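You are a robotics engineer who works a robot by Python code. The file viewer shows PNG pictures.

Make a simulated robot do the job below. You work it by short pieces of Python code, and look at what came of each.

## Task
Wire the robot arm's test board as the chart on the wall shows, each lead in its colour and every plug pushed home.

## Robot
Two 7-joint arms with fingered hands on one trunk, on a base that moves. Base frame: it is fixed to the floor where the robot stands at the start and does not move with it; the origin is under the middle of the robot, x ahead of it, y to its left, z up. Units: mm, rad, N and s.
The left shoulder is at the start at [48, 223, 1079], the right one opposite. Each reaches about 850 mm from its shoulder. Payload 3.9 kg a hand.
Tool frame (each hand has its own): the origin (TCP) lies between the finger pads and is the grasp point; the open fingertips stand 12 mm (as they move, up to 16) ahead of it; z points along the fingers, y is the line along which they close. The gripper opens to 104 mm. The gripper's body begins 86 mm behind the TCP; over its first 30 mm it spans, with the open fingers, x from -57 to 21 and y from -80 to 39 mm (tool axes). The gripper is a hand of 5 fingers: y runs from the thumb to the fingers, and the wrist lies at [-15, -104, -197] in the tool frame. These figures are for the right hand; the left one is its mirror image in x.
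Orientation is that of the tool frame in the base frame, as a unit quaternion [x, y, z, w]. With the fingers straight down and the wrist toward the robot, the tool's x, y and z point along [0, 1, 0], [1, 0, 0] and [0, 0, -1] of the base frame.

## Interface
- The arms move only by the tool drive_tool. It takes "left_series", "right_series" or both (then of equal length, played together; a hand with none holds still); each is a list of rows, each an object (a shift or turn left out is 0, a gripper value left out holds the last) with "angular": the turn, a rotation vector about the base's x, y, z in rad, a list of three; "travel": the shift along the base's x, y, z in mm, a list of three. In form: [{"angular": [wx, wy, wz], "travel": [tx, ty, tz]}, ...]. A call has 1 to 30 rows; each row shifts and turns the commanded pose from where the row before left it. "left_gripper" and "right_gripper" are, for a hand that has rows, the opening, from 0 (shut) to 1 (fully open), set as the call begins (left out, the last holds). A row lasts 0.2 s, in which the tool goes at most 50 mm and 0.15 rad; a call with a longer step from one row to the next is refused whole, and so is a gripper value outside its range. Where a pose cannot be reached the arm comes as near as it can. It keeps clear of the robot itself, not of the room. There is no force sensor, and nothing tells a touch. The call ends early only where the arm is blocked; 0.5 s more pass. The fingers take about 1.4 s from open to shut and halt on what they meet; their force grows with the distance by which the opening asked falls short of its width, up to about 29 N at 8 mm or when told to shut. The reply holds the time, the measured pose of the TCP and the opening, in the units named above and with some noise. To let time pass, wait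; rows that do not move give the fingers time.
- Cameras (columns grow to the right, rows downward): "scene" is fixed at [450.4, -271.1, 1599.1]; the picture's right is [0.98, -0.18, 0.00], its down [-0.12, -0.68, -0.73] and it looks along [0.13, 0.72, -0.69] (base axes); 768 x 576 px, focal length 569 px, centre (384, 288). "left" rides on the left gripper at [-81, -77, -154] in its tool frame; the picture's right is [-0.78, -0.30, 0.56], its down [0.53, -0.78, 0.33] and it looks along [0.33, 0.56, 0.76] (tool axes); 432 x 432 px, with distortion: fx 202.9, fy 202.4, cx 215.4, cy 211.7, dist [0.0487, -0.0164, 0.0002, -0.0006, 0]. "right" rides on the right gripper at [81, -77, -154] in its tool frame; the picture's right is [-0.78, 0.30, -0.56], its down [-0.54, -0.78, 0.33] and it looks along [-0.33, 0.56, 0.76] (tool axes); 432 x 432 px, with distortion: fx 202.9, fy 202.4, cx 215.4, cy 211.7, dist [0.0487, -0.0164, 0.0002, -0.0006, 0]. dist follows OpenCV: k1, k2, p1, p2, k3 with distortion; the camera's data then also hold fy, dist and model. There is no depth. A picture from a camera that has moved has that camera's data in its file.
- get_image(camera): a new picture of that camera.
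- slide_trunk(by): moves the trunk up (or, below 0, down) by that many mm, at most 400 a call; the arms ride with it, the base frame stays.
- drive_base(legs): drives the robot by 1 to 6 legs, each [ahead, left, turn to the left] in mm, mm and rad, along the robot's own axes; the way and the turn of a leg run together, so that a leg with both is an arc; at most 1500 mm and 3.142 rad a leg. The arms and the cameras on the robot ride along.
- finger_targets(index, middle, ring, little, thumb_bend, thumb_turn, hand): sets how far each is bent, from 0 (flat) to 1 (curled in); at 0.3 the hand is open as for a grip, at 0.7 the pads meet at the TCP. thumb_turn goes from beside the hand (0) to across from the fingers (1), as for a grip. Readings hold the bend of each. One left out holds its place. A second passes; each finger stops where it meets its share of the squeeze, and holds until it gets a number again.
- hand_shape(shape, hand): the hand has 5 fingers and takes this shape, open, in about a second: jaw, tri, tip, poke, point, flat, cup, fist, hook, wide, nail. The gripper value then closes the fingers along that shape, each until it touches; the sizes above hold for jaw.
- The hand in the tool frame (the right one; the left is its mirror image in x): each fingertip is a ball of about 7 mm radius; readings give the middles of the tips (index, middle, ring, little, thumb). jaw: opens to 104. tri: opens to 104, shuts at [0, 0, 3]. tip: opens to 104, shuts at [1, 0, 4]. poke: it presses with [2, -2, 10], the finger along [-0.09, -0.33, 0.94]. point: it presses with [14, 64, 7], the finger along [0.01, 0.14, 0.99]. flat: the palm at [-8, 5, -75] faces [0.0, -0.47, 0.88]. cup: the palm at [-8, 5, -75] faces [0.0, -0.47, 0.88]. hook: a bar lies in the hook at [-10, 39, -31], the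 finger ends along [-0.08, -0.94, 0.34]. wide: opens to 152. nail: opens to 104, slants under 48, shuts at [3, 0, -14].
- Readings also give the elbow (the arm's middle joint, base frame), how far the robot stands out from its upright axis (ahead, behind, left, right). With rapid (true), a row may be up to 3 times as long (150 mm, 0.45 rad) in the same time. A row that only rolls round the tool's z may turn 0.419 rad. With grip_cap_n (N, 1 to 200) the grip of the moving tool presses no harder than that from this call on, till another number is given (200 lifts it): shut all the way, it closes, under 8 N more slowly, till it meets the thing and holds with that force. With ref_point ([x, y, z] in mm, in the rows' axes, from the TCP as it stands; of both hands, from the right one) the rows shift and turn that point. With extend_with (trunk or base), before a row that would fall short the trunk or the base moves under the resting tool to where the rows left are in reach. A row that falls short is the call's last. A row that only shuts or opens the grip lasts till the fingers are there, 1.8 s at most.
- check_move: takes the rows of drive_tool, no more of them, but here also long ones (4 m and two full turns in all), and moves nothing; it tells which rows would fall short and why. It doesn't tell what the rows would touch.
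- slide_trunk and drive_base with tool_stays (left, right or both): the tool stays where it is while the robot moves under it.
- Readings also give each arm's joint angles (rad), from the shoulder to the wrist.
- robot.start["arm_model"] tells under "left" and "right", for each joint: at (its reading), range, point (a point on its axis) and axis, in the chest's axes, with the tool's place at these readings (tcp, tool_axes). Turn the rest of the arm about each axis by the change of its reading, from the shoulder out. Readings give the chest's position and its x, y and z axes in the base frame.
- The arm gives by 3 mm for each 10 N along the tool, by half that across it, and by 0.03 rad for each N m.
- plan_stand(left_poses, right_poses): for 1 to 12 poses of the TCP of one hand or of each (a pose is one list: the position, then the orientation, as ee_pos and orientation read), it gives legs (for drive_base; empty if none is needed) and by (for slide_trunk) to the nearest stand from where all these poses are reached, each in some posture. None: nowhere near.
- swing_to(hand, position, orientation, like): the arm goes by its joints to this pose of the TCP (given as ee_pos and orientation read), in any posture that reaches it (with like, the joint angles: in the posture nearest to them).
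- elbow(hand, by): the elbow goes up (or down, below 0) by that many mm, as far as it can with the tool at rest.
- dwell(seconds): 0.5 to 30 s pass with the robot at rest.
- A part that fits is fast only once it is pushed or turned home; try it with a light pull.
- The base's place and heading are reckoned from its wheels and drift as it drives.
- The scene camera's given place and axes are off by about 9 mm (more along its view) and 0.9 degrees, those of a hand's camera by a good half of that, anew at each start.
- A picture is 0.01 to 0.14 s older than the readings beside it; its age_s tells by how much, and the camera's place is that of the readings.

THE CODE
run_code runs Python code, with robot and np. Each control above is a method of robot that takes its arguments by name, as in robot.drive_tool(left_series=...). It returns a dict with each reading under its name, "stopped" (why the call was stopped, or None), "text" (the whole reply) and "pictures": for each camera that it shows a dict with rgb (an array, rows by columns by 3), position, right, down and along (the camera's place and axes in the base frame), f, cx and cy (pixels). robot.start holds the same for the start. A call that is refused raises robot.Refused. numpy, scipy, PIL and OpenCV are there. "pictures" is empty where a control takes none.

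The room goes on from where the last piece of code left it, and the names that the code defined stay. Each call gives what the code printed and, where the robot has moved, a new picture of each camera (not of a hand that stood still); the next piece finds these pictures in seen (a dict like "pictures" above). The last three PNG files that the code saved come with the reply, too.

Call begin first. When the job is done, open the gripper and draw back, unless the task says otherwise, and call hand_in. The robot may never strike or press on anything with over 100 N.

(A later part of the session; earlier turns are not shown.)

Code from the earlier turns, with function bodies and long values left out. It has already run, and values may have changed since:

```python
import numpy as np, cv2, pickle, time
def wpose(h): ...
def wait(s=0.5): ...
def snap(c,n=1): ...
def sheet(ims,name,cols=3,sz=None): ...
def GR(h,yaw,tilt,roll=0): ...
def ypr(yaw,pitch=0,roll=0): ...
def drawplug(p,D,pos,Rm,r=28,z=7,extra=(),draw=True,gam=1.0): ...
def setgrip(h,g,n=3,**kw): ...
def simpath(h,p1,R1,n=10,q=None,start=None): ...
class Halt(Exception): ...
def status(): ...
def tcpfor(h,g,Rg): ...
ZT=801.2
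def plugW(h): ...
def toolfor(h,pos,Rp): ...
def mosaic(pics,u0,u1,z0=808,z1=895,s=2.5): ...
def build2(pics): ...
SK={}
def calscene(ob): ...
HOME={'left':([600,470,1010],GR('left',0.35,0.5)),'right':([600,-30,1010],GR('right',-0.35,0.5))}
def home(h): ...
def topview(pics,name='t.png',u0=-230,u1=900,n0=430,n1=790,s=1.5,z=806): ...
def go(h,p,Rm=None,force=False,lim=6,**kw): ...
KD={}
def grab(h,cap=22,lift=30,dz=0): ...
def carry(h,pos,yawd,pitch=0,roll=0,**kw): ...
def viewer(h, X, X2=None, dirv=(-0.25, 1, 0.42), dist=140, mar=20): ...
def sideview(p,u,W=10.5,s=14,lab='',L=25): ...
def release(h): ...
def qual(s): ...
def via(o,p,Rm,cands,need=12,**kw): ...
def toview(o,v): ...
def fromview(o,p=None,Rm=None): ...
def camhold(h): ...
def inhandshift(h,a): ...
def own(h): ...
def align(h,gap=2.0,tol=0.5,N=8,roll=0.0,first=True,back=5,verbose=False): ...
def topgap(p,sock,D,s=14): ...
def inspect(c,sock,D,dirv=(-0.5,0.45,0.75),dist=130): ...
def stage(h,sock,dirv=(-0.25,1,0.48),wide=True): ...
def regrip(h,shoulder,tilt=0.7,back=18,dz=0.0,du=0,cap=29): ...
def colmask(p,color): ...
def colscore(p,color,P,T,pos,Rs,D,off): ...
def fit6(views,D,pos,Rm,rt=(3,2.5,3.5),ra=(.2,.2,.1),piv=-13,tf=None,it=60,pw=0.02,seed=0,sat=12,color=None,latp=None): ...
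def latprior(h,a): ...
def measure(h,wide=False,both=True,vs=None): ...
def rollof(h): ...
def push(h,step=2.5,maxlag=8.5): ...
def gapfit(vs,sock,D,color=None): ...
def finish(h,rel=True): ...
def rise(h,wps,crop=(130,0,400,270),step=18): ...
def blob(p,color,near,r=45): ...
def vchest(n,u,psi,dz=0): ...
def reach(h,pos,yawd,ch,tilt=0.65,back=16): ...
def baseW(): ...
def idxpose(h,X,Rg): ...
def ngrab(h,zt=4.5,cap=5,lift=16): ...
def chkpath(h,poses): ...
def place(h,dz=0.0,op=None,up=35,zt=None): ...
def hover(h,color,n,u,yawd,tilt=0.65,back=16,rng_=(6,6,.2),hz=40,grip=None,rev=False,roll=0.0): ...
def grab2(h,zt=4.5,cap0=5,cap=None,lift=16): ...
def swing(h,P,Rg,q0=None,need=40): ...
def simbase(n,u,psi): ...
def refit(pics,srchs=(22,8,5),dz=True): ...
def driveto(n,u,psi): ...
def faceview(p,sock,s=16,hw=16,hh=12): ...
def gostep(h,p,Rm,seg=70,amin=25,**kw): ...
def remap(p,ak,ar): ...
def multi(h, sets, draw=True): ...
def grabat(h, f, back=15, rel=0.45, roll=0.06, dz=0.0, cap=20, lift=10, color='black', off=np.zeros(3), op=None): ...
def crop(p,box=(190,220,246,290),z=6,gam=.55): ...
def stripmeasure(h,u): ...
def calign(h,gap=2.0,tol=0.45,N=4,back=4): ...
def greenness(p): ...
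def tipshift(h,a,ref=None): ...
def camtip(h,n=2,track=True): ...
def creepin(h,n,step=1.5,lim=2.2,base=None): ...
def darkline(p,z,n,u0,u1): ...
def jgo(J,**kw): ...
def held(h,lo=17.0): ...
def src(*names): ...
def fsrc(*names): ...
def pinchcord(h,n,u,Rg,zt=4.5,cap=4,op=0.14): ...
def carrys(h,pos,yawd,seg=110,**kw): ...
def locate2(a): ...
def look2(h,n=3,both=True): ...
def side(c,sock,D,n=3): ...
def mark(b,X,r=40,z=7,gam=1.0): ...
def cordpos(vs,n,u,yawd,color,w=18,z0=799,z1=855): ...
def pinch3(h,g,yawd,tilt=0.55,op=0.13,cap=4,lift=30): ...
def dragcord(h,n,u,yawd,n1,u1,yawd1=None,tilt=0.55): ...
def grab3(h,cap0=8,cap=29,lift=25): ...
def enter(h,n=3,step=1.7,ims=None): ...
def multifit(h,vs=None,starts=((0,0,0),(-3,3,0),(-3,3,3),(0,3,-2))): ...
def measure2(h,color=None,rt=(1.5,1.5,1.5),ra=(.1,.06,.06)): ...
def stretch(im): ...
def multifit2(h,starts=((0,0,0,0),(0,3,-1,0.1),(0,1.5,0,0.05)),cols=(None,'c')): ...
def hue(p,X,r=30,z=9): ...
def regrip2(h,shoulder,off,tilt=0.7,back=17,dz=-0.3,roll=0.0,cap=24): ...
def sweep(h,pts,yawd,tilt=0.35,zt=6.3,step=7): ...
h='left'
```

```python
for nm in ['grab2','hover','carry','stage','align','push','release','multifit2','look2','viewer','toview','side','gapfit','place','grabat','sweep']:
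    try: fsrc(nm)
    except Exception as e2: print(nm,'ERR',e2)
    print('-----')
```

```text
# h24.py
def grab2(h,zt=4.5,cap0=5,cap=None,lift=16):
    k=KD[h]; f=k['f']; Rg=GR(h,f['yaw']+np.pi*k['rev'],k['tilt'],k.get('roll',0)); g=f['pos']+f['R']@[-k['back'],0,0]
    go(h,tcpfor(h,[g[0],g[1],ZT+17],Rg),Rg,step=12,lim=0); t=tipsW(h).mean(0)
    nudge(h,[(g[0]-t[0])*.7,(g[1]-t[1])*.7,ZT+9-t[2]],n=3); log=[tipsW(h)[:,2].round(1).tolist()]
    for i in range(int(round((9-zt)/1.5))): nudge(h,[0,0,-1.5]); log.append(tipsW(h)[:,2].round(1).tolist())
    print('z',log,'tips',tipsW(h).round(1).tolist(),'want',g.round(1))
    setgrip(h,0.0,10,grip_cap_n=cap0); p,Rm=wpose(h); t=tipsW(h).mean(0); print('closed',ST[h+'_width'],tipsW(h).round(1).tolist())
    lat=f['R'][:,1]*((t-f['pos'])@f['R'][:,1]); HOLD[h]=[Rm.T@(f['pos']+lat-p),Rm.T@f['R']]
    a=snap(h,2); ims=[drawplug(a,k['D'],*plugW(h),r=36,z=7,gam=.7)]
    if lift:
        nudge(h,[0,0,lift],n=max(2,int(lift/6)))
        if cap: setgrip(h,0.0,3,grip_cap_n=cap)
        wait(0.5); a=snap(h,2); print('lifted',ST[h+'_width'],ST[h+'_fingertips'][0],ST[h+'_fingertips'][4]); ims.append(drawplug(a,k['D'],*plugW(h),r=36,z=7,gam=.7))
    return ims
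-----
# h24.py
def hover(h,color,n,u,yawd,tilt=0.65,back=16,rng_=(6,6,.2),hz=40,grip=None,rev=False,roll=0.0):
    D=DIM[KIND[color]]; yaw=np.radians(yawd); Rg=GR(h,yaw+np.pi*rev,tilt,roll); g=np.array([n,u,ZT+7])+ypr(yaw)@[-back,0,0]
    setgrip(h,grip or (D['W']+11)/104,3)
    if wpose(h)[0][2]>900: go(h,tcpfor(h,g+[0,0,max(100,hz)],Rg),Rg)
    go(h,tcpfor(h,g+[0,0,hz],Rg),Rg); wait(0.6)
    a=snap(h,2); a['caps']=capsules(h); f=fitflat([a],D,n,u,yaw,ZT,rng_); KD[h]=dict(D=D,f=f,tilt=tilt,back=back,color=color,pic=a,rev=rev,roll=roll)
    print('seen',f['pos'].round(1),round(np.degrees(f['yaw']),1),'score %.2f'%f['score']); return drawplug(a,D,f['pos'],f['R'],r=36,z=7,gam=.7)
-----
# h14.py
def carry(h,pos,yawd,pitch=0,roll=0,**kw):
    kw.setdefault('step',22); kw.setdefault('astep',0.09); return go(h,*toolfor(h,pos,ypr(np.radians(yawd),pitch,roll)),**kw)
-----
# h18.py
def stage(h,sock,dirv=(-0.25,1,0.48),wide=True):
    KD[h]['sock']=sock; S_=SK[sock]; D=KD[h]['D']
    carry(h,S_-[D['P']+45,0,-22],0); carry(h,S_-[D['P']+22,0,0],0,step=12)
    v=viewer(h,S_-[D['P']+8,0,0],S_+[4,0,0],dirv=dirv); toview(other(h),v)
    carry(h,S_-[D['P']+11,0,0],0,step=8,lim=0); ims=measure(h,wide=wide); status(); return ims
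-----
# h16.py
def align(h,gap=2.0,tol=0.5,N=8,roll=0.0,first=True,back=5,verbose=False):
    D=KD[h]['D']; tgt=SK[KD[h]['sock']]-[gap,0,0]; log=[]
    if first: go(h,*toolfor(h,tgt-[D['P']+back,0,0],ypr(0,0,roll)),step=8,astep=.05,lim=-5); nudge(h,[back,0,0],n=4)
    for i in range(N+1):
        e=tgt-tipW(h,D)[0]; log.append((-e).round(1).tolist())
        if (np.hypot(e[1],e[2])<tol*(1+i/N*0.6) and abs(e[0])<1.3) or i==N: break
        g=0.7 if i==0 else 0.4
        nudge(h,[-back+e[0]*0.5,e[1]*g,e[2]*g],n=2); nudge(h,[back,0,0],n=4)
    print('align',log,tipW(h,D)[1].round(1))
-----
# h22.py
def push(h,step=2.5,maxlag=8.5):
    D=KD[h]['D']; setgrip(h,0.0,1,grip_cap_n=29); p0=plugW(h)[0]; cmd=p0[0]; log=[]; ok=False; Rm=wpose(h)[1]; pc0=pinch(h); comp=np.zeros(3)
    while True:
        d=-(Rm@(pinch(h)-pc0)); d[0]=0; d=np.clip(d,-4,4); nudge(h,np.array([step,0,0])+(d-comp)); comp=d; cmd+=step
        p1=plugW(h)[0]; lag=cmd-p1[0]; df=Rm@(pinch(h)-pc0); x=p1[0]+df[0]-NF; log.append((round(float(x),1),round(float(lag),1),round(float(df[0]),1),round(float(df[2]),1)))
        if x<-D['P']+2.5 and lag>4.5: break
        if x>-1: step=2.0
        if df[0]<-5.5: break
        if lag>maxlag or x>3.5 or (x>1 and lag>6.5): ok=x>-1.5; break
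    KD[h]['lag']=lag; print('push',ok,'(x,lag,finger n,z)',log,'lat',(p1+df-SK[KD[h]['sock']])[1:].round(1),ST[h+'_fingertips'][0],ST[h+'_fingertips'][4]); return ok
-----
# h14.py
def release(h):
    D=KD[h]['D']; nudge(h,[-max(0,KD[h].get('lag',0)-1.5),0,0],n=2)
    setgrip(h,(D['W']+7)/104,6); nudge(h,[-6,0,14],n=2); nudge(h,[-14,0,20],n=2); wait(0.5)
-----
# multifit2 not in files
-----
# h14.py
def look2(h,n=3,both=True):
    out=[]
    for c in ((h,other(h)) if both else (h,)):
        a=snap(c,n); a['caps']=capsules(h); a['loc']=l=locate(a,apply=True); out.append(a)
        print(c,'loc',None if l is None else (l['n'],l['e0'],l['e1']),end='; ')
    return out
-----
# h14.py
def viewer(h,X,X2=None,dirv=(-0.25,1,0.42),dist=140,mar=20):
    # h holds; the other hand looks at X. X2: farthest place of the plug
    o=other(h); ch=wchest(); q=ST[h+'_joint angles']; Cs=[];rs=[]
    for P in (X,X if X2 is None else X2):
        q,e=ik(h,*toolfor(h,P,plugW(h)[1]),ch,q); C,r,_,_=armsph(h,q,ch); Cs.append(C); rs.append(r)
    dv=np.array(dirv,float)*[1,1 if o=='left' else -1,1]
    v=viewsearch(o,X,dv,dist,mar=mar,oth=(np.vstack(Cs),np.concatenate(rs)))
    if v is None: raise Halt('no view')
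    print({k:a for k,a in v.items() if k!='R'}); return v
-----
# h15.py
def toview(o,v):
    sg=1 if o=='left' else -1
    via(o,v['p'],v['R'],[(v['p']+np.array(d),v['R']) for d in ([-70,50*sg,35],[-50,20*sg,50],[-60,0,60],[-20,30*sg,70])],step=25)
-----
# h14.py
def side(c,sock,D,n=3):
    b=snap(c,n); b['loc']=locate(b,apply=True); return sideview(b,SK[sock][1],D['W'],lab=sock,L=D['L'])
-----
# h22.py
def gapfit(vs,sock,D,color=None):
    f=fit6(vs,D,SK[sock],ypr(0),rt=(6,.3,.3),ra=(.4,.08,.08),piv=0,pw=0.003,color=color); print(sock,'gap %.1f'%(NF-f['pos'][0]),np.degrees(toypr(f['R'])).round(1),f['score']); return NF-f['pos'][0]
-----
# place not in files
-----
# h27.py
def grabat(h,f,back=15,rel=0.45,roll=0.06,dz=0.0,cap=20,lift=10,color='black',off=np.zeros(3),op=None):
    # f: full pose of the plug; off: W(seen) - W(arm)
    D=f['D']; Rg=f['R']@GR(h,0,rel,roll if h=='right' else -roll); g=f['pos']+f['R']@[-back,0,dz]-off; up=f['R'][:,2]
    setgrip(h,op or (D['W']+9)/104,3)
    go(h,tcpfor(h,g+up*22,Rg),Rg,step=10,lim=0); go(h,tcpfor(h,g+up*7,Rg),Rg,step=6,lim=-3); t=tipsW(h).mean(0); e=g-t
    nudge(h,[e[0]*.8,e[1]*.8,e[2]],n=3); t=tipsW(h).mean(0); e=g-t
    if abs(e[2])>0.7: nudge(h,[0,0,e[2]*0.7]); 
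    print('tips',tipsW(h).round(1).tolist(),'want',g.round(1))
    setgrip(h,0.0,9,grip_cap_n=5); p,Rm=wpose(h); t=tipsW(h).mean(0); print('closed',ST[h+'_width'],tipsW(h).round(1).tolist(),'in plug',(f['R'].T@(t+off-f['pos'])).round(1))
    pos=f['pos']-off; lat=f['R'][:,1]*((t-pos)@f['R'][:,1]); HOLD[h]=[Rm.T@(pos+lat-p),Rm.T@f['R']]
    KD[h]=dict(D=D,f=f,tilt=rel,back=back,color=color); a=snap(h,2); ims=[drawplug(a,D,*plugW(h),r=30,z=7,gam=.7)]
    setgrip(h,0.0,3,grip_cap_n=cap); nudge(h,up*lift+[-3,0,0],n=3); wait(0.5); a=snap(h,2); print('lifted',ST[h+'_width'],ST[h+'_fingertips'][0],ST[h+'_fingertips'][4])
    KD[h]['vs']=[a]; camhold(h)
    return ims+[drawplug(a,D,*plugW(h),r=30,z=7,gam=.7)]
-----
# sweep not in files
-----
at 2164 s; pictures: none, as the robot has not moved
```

```python
h='left'
ims=grab2(h,zt=4.5,cap0=5,lift=16)
print(held(h,15))
status()
sc=robot.get_image(camera='scene')
sheet(ims,'a.png')
```

```text
z [[810.9, 810.0], [810.6, 809.8], [810.7, 810.7], [810.5, 810.6]] tips [[508.0, 536.5, 810.5], [547.8, 539.1, 810.6]] want [528.2 537.3 804.9]
closed 8.8 [[514.6, 535.5, 809.6], [540.4, 537.3, 809.2]]
lifted 9.8 [-1.4, 12.8, 4.5] [1.2, -13.0, 2.9]
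([-1.4, 12.8, 4.5], [1.2, -13.0, 2.9])
left [527.1 539.3 825.3] q [ 1.6   1.2  -1.68  1.48  2.28 -1.86 -2.95] elb [ 338.  708. 1059.] w 9.8 clr hand 28 arm 74
right [ 599.9  -29.8 1014.2] q [ 2.54  1.22 -2.06  2.24  1.67 -0.9  -0.33] elb [ 300. -338. 1163.] w 15.2 clr hand 176 arm 238
at 2172 s; pictures: scene, left, a.png
```

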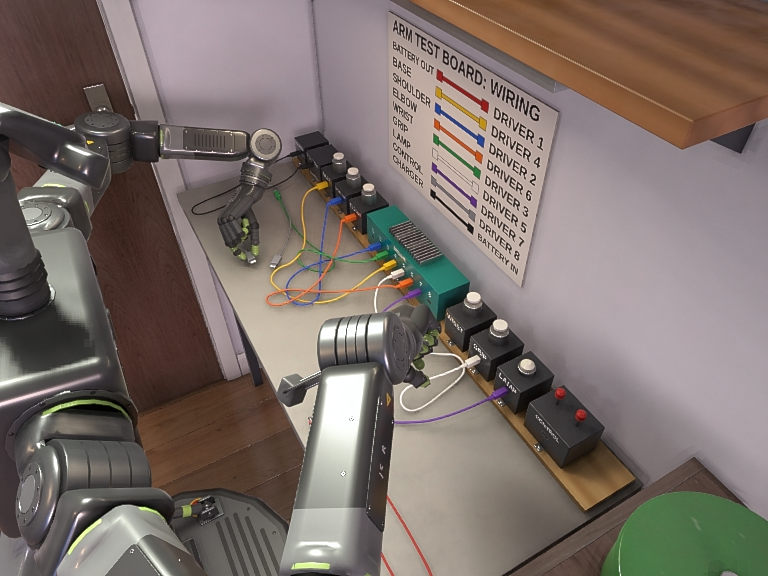

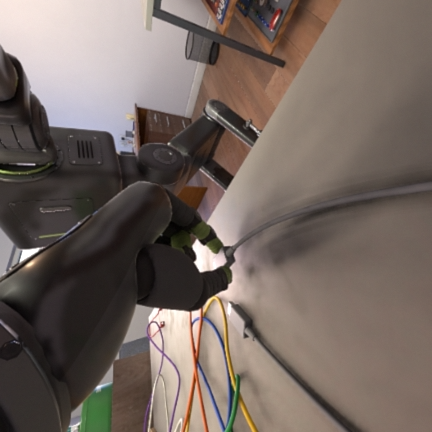

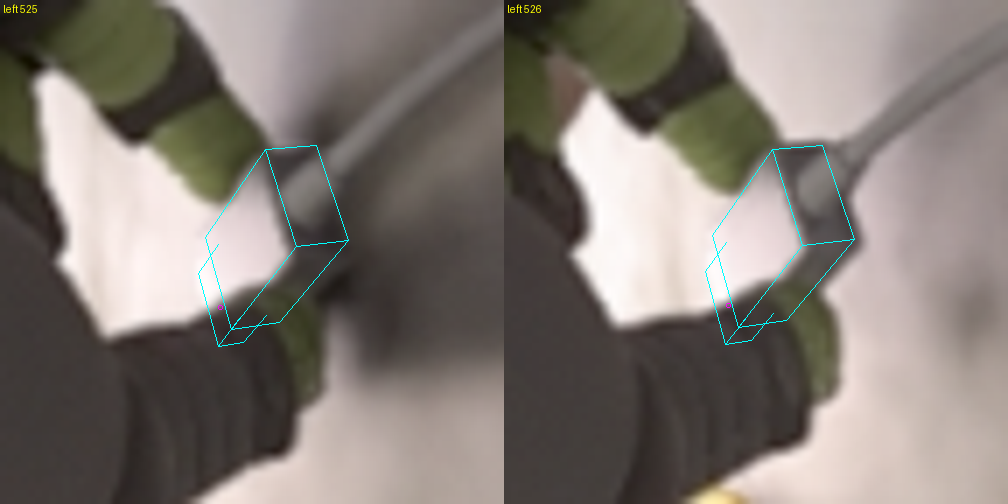

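```python
def tf(h,pos,yawd): return toolfor(h,np.array(pos,float),ypr(np.radians(yawd)))
pth=[tf(h,(545,530,880),-75),tf(h,(600,540,950),-55),tf(h,(660,520,1000),-35),tf(h,(670,400,1000),-20),tf(h,(670,280,960),-5)]
print(chkpath(h,pth))
carry(h,np.array([545,530,880.]),-75,step=14); print(held(h,15))
carry(h,np.array([600,540,950.]),-55,step=18); print(held(h,15))
status()
```

```text
every row is in reach
([-1.4, 12.8, 4.5], [1.3, -13.8, 3.6])
([-1.4, 12.8, 4.5], [1.3, -13.8, 3.6])
left [591.6 552.2 957.9] q [ 1.76  1.24 -1.51  1.37  2.46 -1.82 -2.44] elb [ 324.  716. 1087.] w 8.8 clr hand 141 arm 73
right [ 599.9  -29.8 1014.2] q [ 2.52  1.22 -2.07  2.24  1.66 -0.88 -0.33] elb [ 300. -337. 1169.] w 15.2 clr hand 176 arm 237
at 2175 s; pictures: scene, left
```

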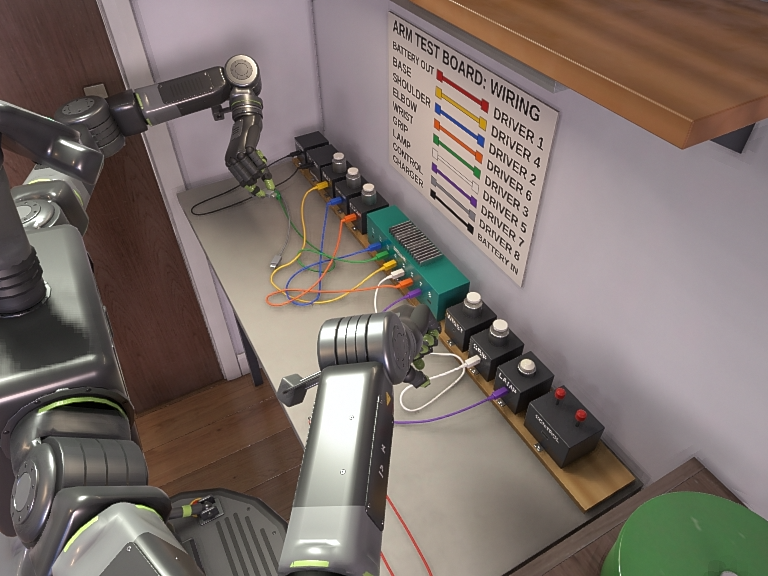

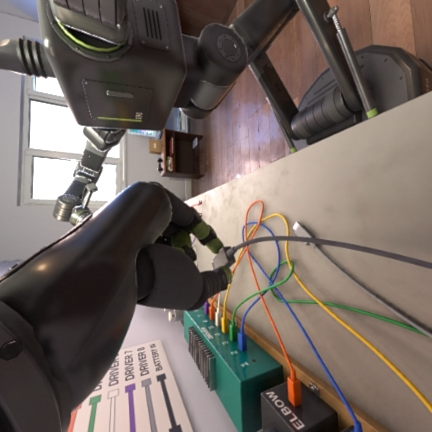

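```python
a0=snap(h,2); im0=drawplug(a0,KD[h]['D'],*plugW(h),r=36,z=7,gam=.7)
carry(h,np.array([660,520,1000.]),-35,step=18); print(held(h,15))
wait(0.5)
a=snap(h,2); s=snap('scene',3)
sheet([im0,drawplug(a,KD[h]['D'],*plugW(h),r=36,z=7,gam=.7),crop(s,270,220,90,z=4) if False else drawplug(s,KD[h]['D'],*plugW(h),r=90,z=3,gam=.7)],'a.png')
status()
```

```text
([-1.4, 12.8, 4.5], [1.3, -13.8, 3.6])
left [ 645.8  530.2 1007.6] q [ 1.9   1.21 -1.54  1.39  2.46 -1.57 -2.09] elb [ 331.  711. 1106.] w 7.0 clr hand 113 arm 83
right [ 599.9  -29.8 1014.1] q [ 2.53  1.22 -2.06  2.24  1.67 -0.89 -0.33] elb [ 304. -339. 1167.] w 15.2 clr hand 177 arm 239
at 2177 s; pictures: scene, left, a.png
```

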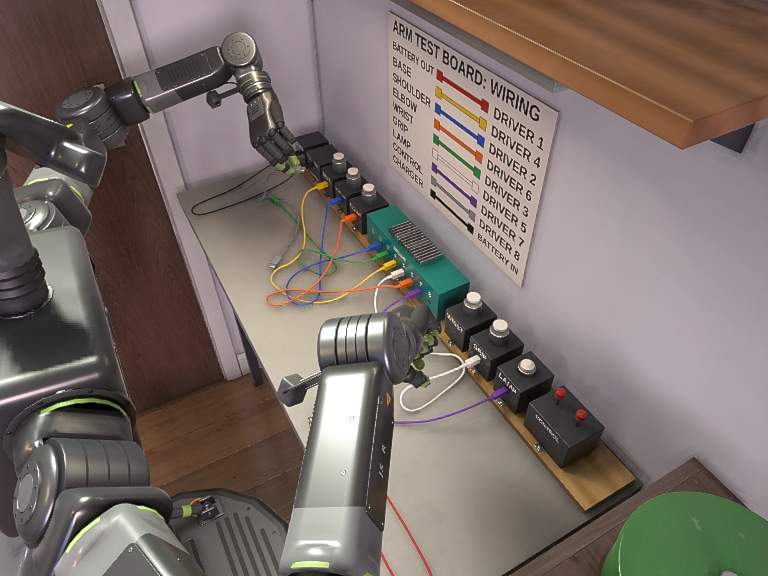

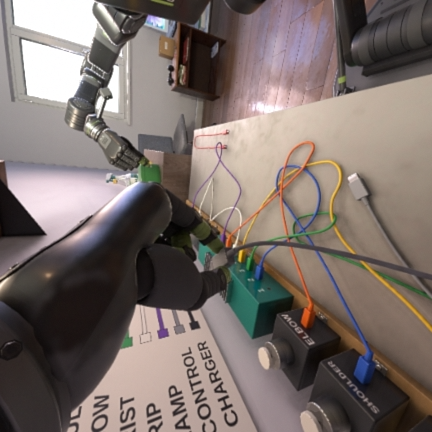

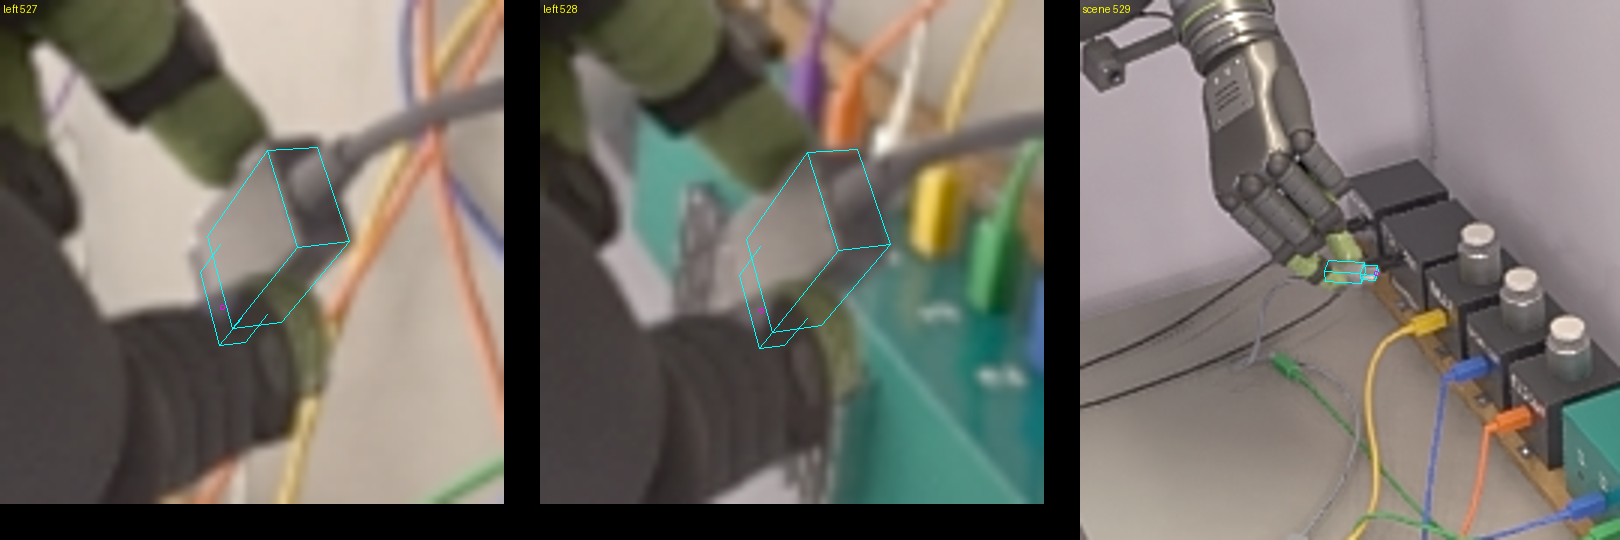

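```python
s=snap('scene',6)
from PIL import Image
im=Image.fromarray(np.clip(s['rgb'],0,255).astype(np.uint8)).crop((225,140,345,280)).resize((960,1120),Image.BICUBIC)
im.save('a.png')
topview([s],'t.png',400,880,450,780,2.5,ZT+3)
```

```text
at 2177 s; pictures: a.png, t.png
```

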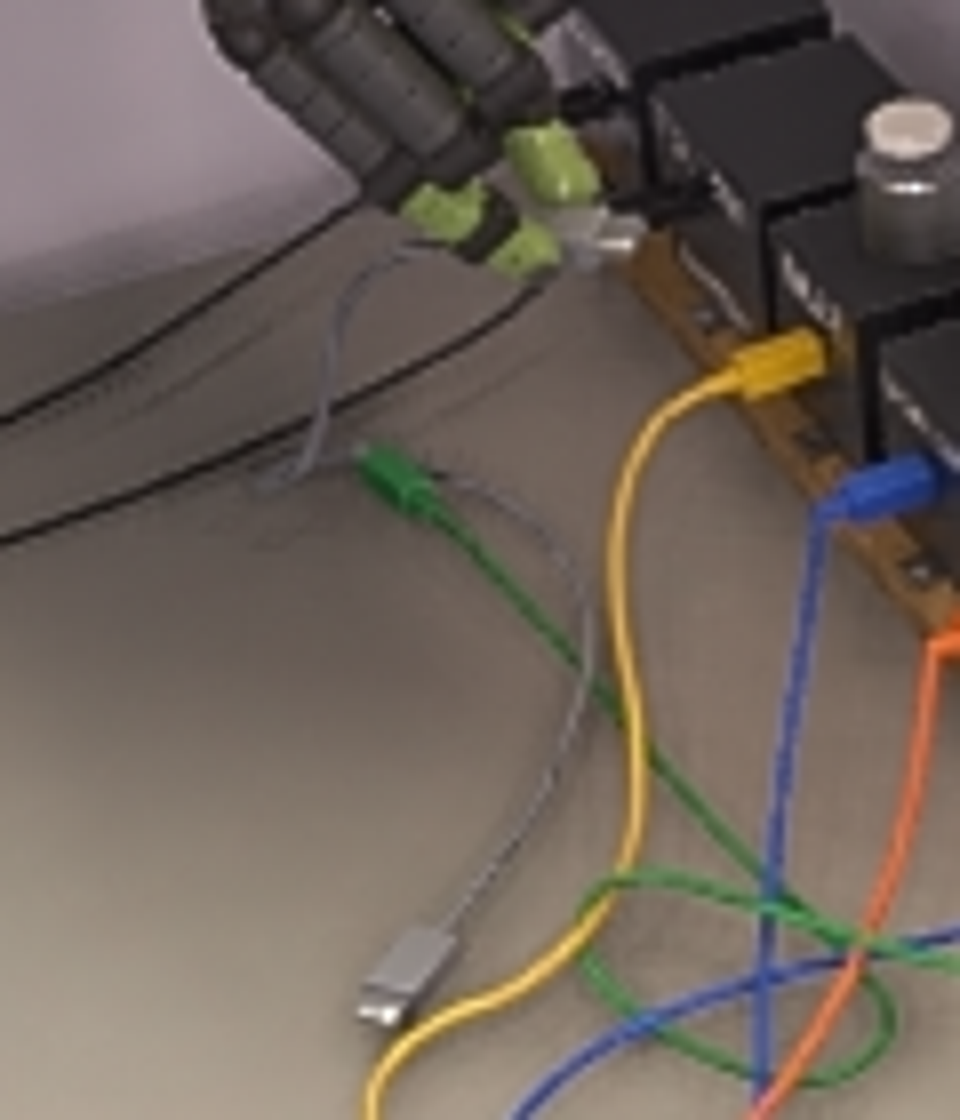

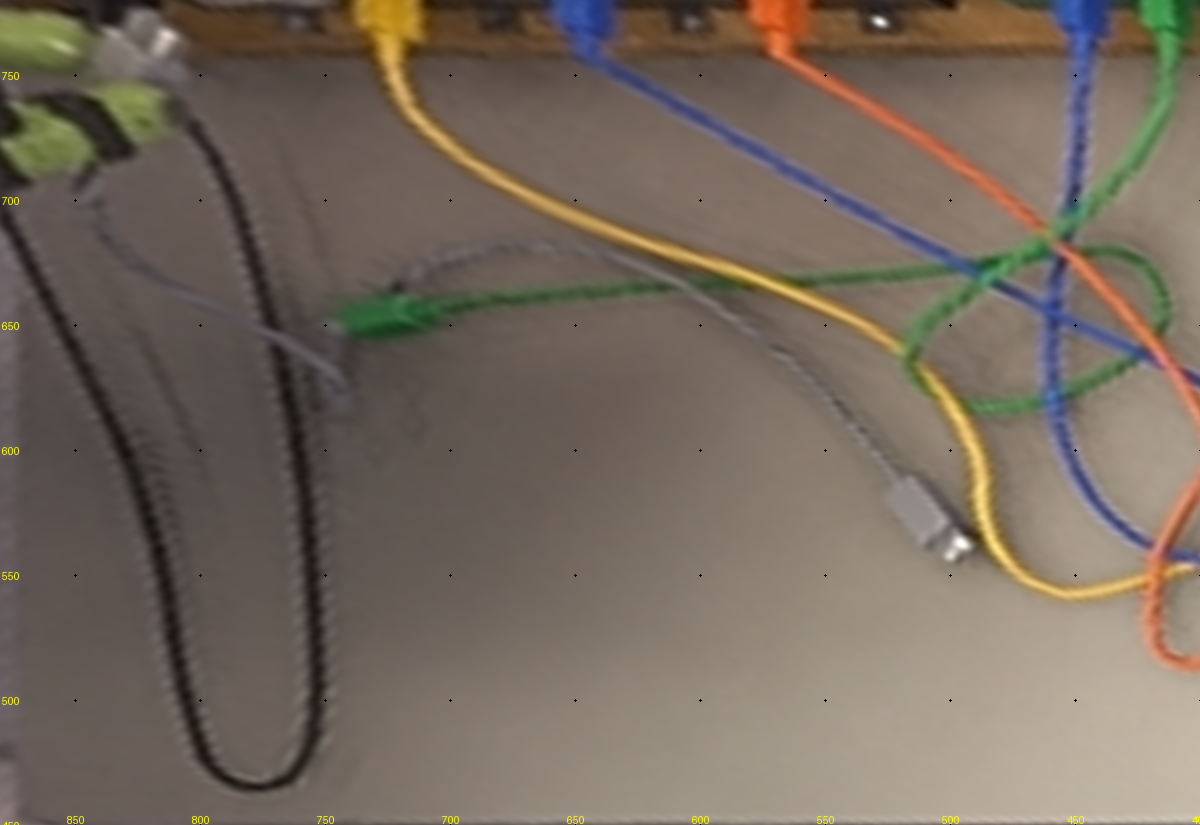

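```python
fsrc('go'); 
try: fsrc('simpath')
except Exception as e: print(e)
pth=[tf(h,(650,620,1020),-20),tf(h,(640,720,1060),-5),tf(h,(640,770,1110),5),tf(h,(640,770,1150),5)]
print(chkpath(h,pth))
```

```text
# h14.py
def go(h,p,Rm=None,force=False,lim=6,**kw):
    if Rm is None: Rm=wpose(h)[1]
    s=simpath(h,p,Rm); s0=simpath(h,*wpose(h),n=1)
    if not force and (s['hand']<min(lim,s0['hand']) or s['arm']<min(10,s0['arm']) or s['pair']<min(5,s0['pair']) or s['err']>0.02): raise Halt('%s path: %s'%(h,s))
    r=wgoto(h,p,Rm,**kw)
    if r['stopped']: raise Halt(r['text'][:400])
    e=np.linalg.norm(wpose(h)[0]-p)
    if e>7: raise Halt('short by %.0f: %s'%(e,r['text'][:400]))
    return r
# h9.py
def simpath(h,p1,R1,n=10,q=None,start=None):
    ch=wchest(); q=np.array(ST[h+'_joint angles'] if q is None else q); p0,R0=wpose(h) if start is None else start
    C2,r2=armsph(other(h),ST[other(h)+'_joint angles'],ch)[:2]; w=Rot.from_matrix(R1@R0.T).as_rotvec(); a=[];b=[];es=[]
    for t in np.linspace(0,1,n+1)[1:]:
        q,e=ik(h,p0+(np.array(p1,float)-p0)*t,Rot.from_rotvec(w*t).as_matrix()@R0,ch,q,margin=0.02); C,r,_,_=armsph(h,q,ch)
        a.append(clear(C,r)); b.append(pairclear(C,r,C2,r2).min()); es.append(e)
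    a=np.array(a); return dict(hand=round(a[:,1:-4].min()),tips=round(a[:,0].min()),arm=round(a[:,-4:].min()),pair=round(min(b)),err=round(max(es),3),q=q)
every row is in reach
at 2177 s; pictures: scene
```

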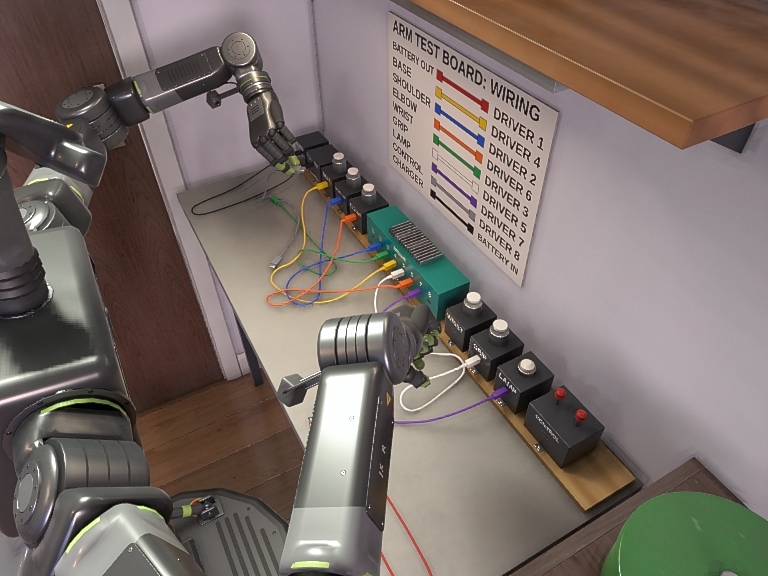

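```python
q=None; st=wpose(h)
for p,R in pth:
    s_=simpath(h,p,R,q=q,start=st); q=s_['q']; st=(p,R); print({k:v for k,v in s_.items() if k!='q'},np.round(q,2))
def zoom(box,z=7,n=4,name=None):
    s=snap('scene',n); im=Image.fromarray(np.clip(s['rgb'],0,255).astype(np.uint8)).crop(box); im=im.resize((im.width*z,im.height*z),Image.BICUBIC)
    if name: im.save(name)
    return im
carry(h,np.array([650,620,1030.]),-25,step=18); print(held(h,15))
carry(h,np.array([650,700,1080.]),-15,step=18); print(held(h,15))
wait(0.5); zoom((200,100,345,280),6,name='a.png'); status()
```

```text
{'hand': 91, 'tips': 158, 'arm': 69, 'pair': 472, 'err': 0.001} [ 1.96  1.34 -1.52  1.27  2.4  -1.62 -2.03]
{'hand': 14, 'tips': 179, 'arm': 58, 'pair': 556, 'err': 0.001} [ 2.08  1.36 -1.49  1.03  2.28 -1.72 -1.96]
{'hand': -16, 'tips': 136, 'arm': 41, 'pair': 555, 'err': 0.001} [ 2.22  1.27 -1.46  0.8   2.13 -1.79 -1.88]
{'hand': -16, 'tips': 136, 'arm': 41, 'pair': 544, 'err': 0.0} [ 2.31  1.16 -1.46  0.64  2.07 -1.89 -1.89]
([-1.0, 13.0, 4.2], [2.3, -13.2, 4.0])
([-1.0, 13.0, 4.2], [0.4, -14.3, 3.7])
left [ 631.8  705.1 1088. ] q [ 2.08  1.22 -1.43  0.87  2.28 -1.88 -2.05] elb [ 322.  711. 1127.] w 6.9 clr hand 20 arm 67
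right [ 601.3  -31.5 1012.9] q [ 2.53  1.22 -2.06  2.24  1.66 -0.89 -0.33] elb [ 301. -339. 1168.] w 15.2 clr hand 177 arm 239
at 2183 s; pictures: scene, left, a.png
```

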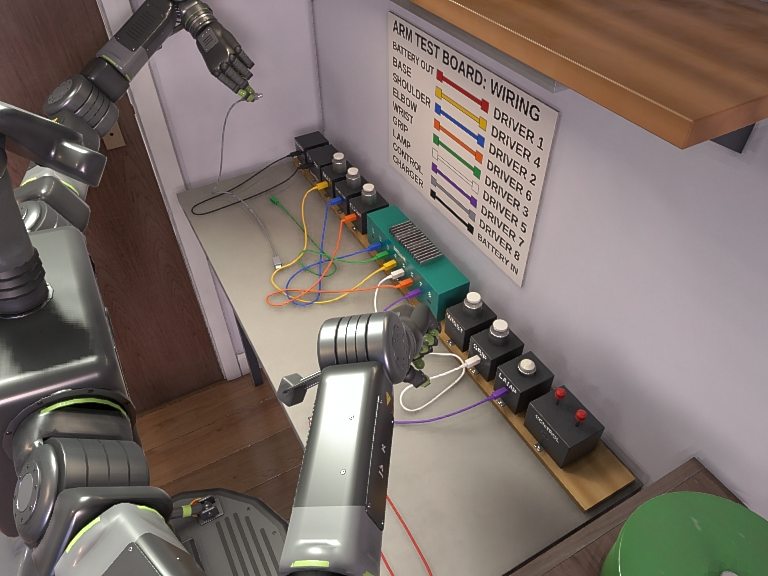

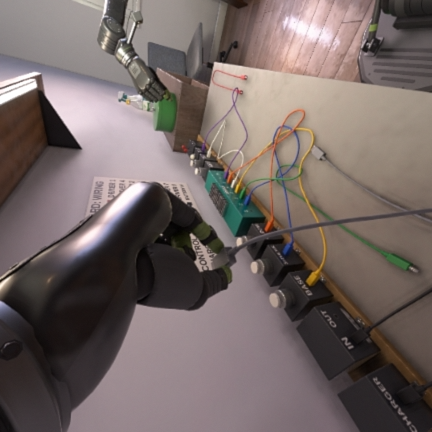

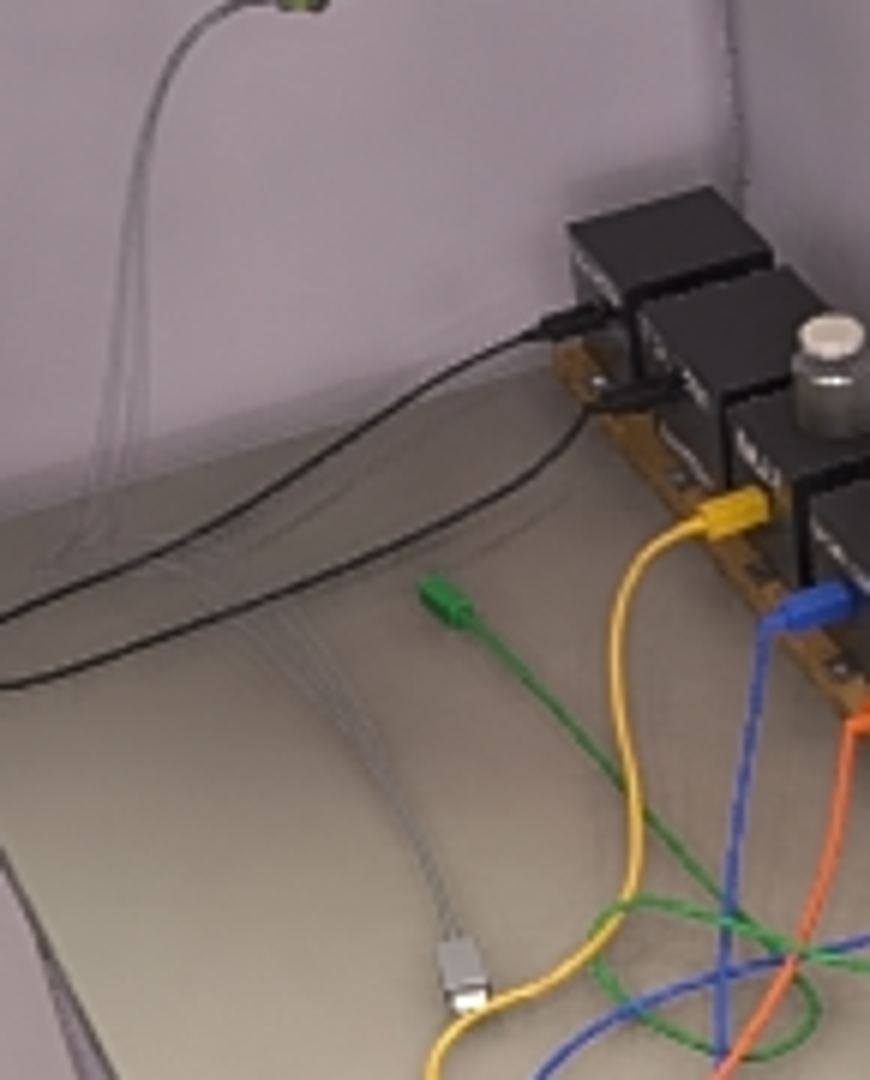

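```python
pth=[tf(h,(590,600,1030),-25),tf(h,(530,480,990),-25),tf(h,(540,360,970),-20),tf(h,(620,260,940),-10)]
print(chkpath(h,pth))
carry(h,np.array([590,600,1030.]),-25,step=18); print(held(h,15))
carry(h,np.array([530,480,990.]),-25,step=18); print(held(h,15))
wait(1.0); zoom((170,150,400,340),4,name='a.png'); status()
```

```text
every row is in reach
([-1.0, 13.0, 4.2], [2.3, -13.4, 3.1])
([-1.0, 13.0, 4.2], [2.3, -13.4, 3.1])
left [515.7 485.3 996.4] q [ 1.89  1.63 -1.43  2.07  2.42 -1.3  -1.75] elb [ 202.  737. 1078.] w 7.7 clr hand 188 arm 49
right [ 599.9  -30.4 1013.9] q [ 2.54  1.22 -2.06  2.24  1.68 -0.9  -0.33] elb [ 301. -340. 1159.] w 15.2 clr hand 178 arm 240
at 2190 s; pictures: scene, left, a.png
```

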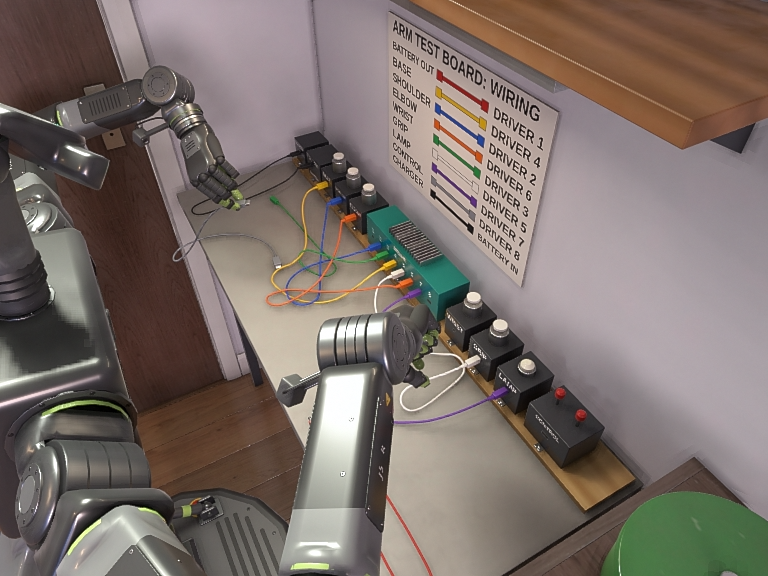

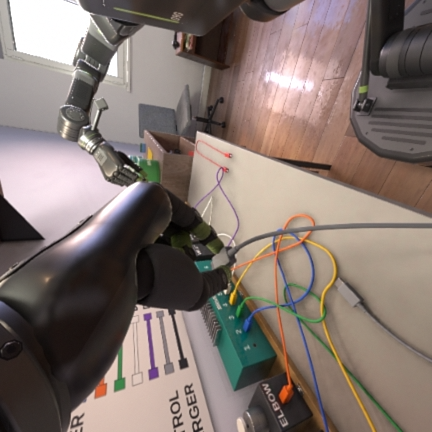

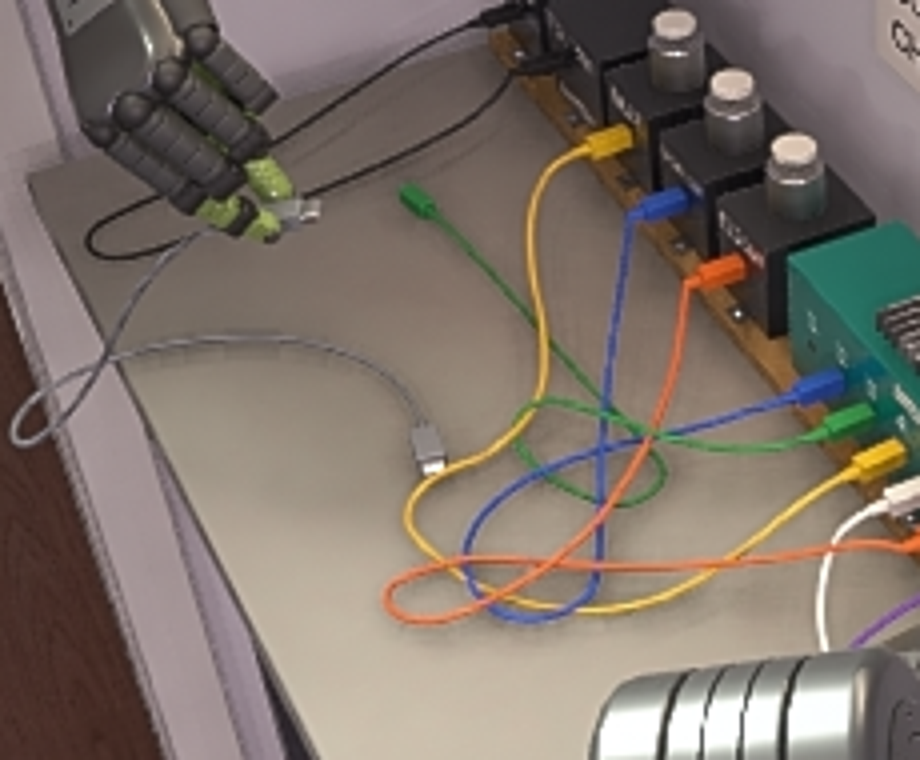

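```python
carry(h,np.array([580,370,975.]),-20,step=16); print(held(h,15))
carry(h,np.array([650,270,950.]),-10,step=16); print(held(h,15))
wait(1.0); zoom((170,150,400,340),4,name='a.png'); status()
a=snap(h,2); drawplug(a,KD[h]['D'],*plugW(h),r=36,z=7,gam=.7).save('b.png')
try: fsrc('measure')
except Exception as e: print(e)
import inspect as _i
```

```text
([-1.0, 13.0, 4.2], [2.3, -13.4, 3.1])
([-1.0, 13.0, 4.2], [2.3, -13.4, 3.1])
left [633.8 273.2 956.7] q [ 1.89  0.95 -1.6   2.07  1.73 -0.74 -0.83] elb [ 409.  664. 1106.] w 7.7 clr hand 159 arm 128
right [ 600.5  -30.1 1013.2] q [ 2.55  1.22 -2.05  2.24  1.68 -0.91 -0.33] elb [ 304. -339. 1159.] w 15.2 clr hand 176 arm 238
# h21.py
at 2196 s; pictures: scene, left, a.png, b.png
```

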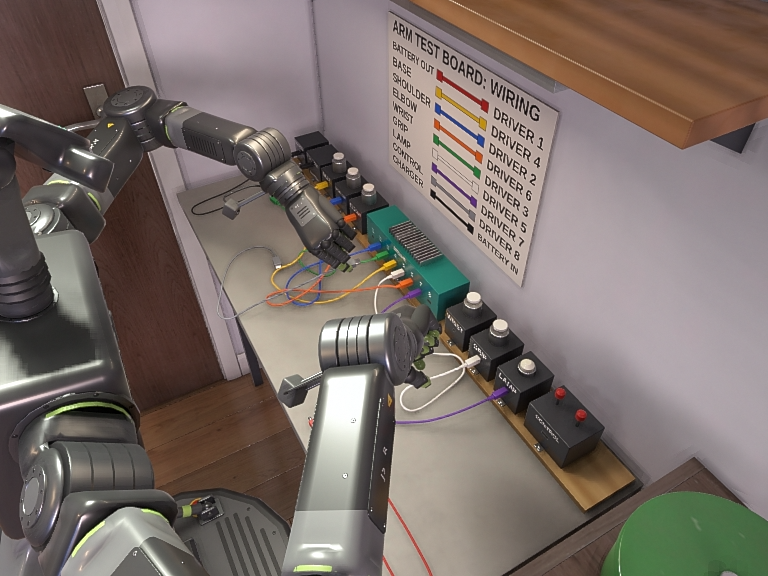

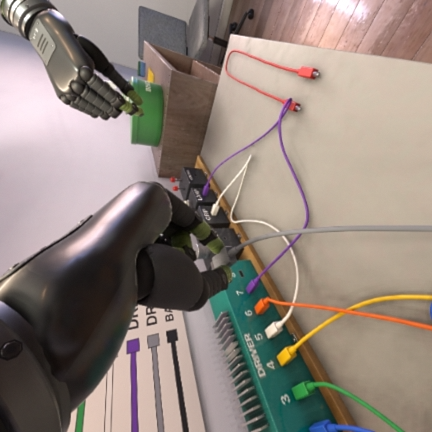

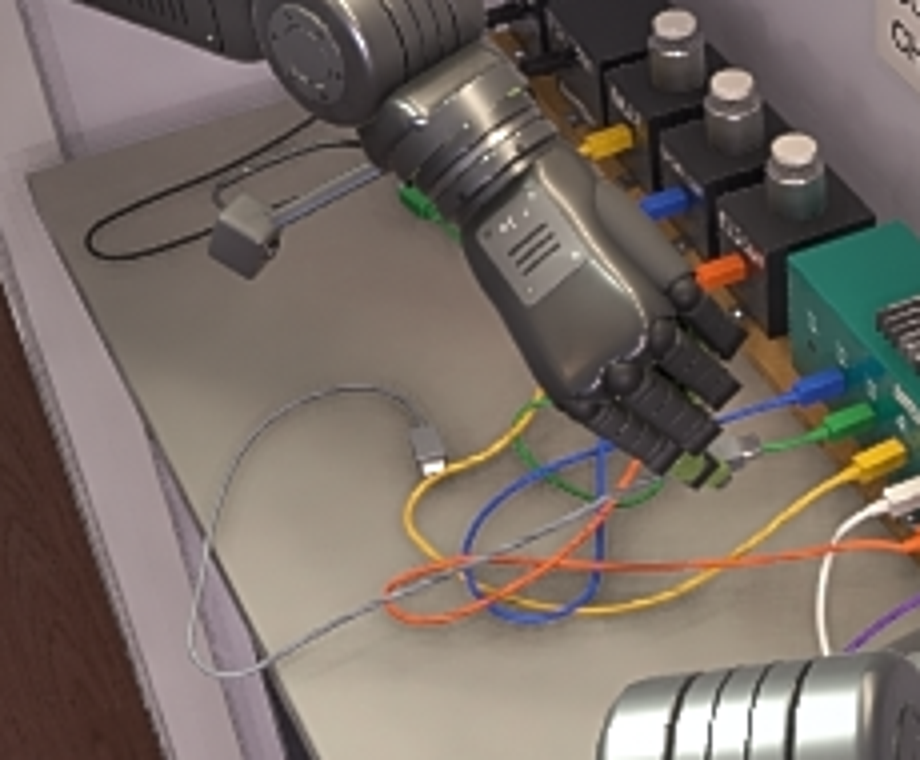

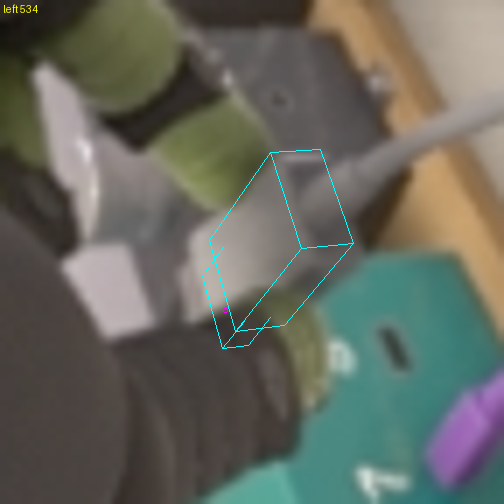

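```python
gostep('right',np.array([620,20,1015.]),HOME['right'][1] if isinstance(HOME,dict) else HOME[1])
carry(h,np.array([690,215,900.]),0,step=14); print(held(h,15))
KD[h]['color']=None
ims=stage(h,'d8',dirv=(-0.3,1,0.6))
sheet(ims,'a.png')
```

```text
right clear [160]
([-1.0, 13.0, 4.2], [2.3, -13.4, 3.1])
{'p': array([834.487, 211.047, 943.859]), 'dir': array([-0.31, -0.82,  0.48]), 'dist': 172, 'ytr': array([0.35, 0.84, 0.66]), 'uv': (53, 222), 'cost': np.float64(3.0)}
left loc (3, 2.29, 0.05); right loc (15, 1.3, 0.08); tip [759.2 205.  848.8] ypr [-6.  11.3  6.4] score 0.236 moved [-1.8 -4.7  3.5] tilt 0.59 pinch in plug [-13.5   1.6   5.5]
left [736.1 209.5 852.9] q [ 1.7   0.6  -1.74  1.71  1.3  -0.54 -0.5 ] elb [ 481.  578. 1075.] w 7.7 clr hand 24 arm 186
right [834.5 211.4 945.7] q [ 1.3   0.37 -1.03  1.06  2.4  -0.74 -1.95] elb [ 496. -137.  972.] w 15.2 clr hand 24 arm 73
at 2206 s; pictures: scene, right, left, a.png
```

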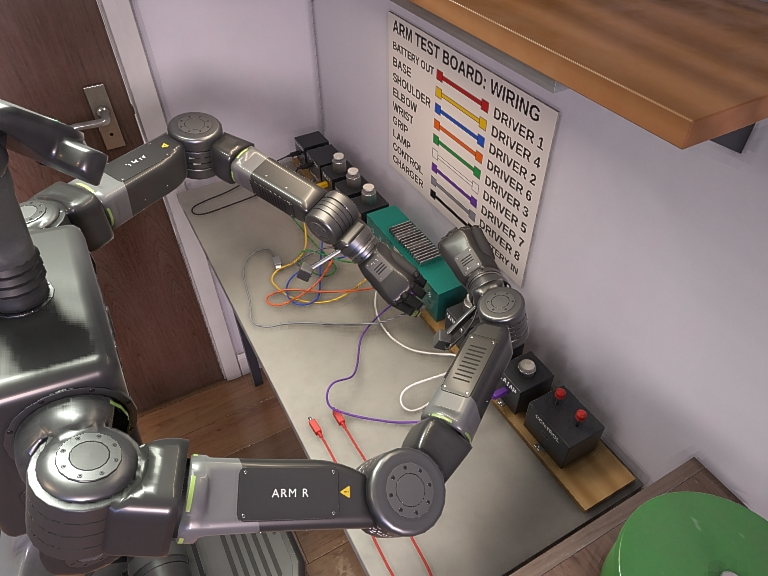

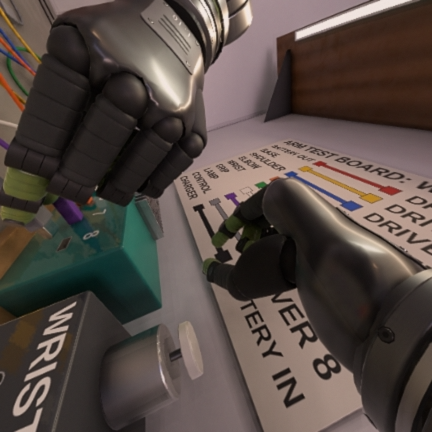

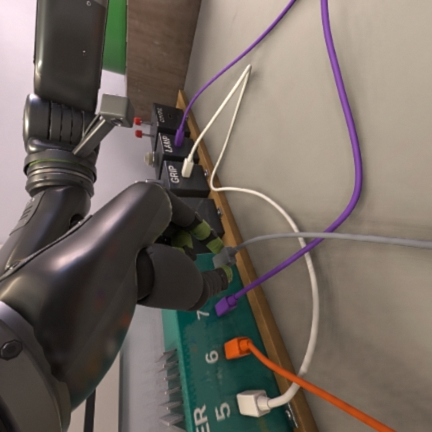

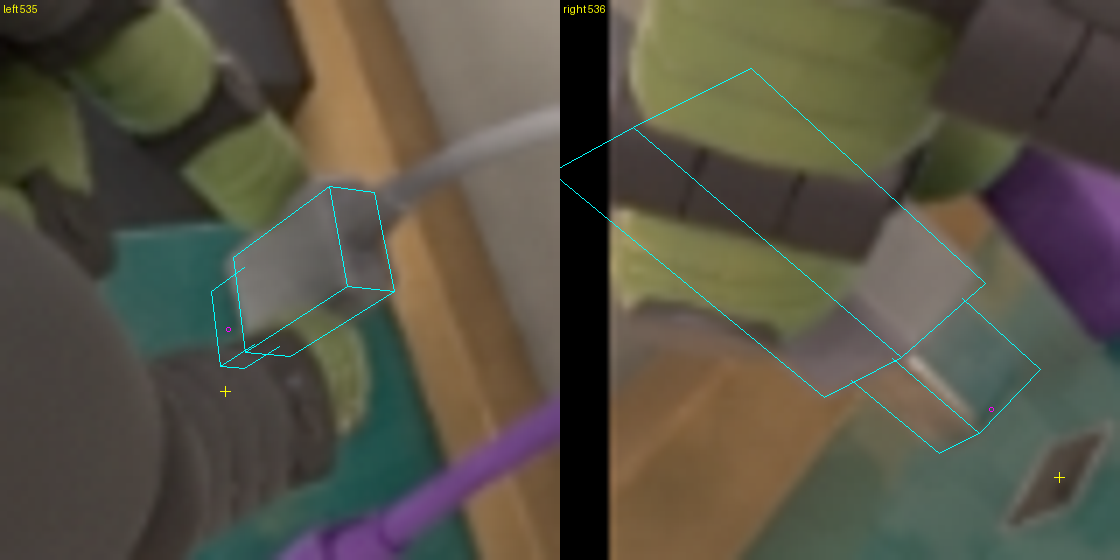

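```python
D=KD[h]['D']; S=SK['d8']
p,R=toolfor(h,S-[D['P']+8,0,0],ypr(0)); print(simpath(h,p,R)); p2,R2=toolfor(h,S,ypr(0)); print(simpath(h,p2,R2))
go(h,p,R,step=8,astep=.04,lim=0)
ims=measure2(h,None,rt=(2,2,2),ra=(.12,.12,.08)); sheet(ims,'a.png'); status()
```

```text
{'hand': 11, 'tips': 21, 'arm': 172, 'pair': 27, 'err': 0.0, 'q': array([ 1.67 ,  0.593, -1.684,  1.592,  1.615, -0.583, -0.615])}
{'hand': 2, 'tips': 4, 'arm': 162, 'pair': 18, 'err': 0.001, 'q': array([ 1.657,  0.562, -1.665,  1.51 ,  1.679, -0.6  , -0.701])}
left loc (3, 2.61, 0.06); right loc (14, 1.06, 0.07); tip-S [-10.   -2.1   1. ] ypr [-3.5  1.   0.2] score 0.205 moved [-0.2 -1.4  1.3] pinch [-12.    1.9   4.6]
Traceback (most recent call last):
  File "code306", line 4, in <module>
    ims=measure2(h,None,rt=(2,2,2),ra=(.12,.12,.08)); sheet(ims,'a.png'); status()
  File "code270", line 5, in measure2
    return [drawplug(p,D,f['pos'],f['R'],r=40,z=7,extra=[S],gam=.6) for p in vs]+[stretch(mark(vs[1],S,r=20,z=14))]
                                                                                          ~~~~^^^^^^^^^^^^^^^^^^^
  File "code219", line 16, in mark
    im=zoom(b,X,r=r,z=z,gam=gam); d=ImageDraw.Draw(im); uv=proj(b,X); x,y=(uv[0]-int(uv[0])+r+.5)*z,(uv[1]-int(uv[1])+r+.5)*z; d.line([x-8,y,x+8,y],fill=(255,255,0)); d.line([x,y-8,x,y+8],fill=(255,255,0)); return im
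TypeError: zoom() got an unexpected keyword argument 'r'
at 2209 s; pictures: scene, left
```

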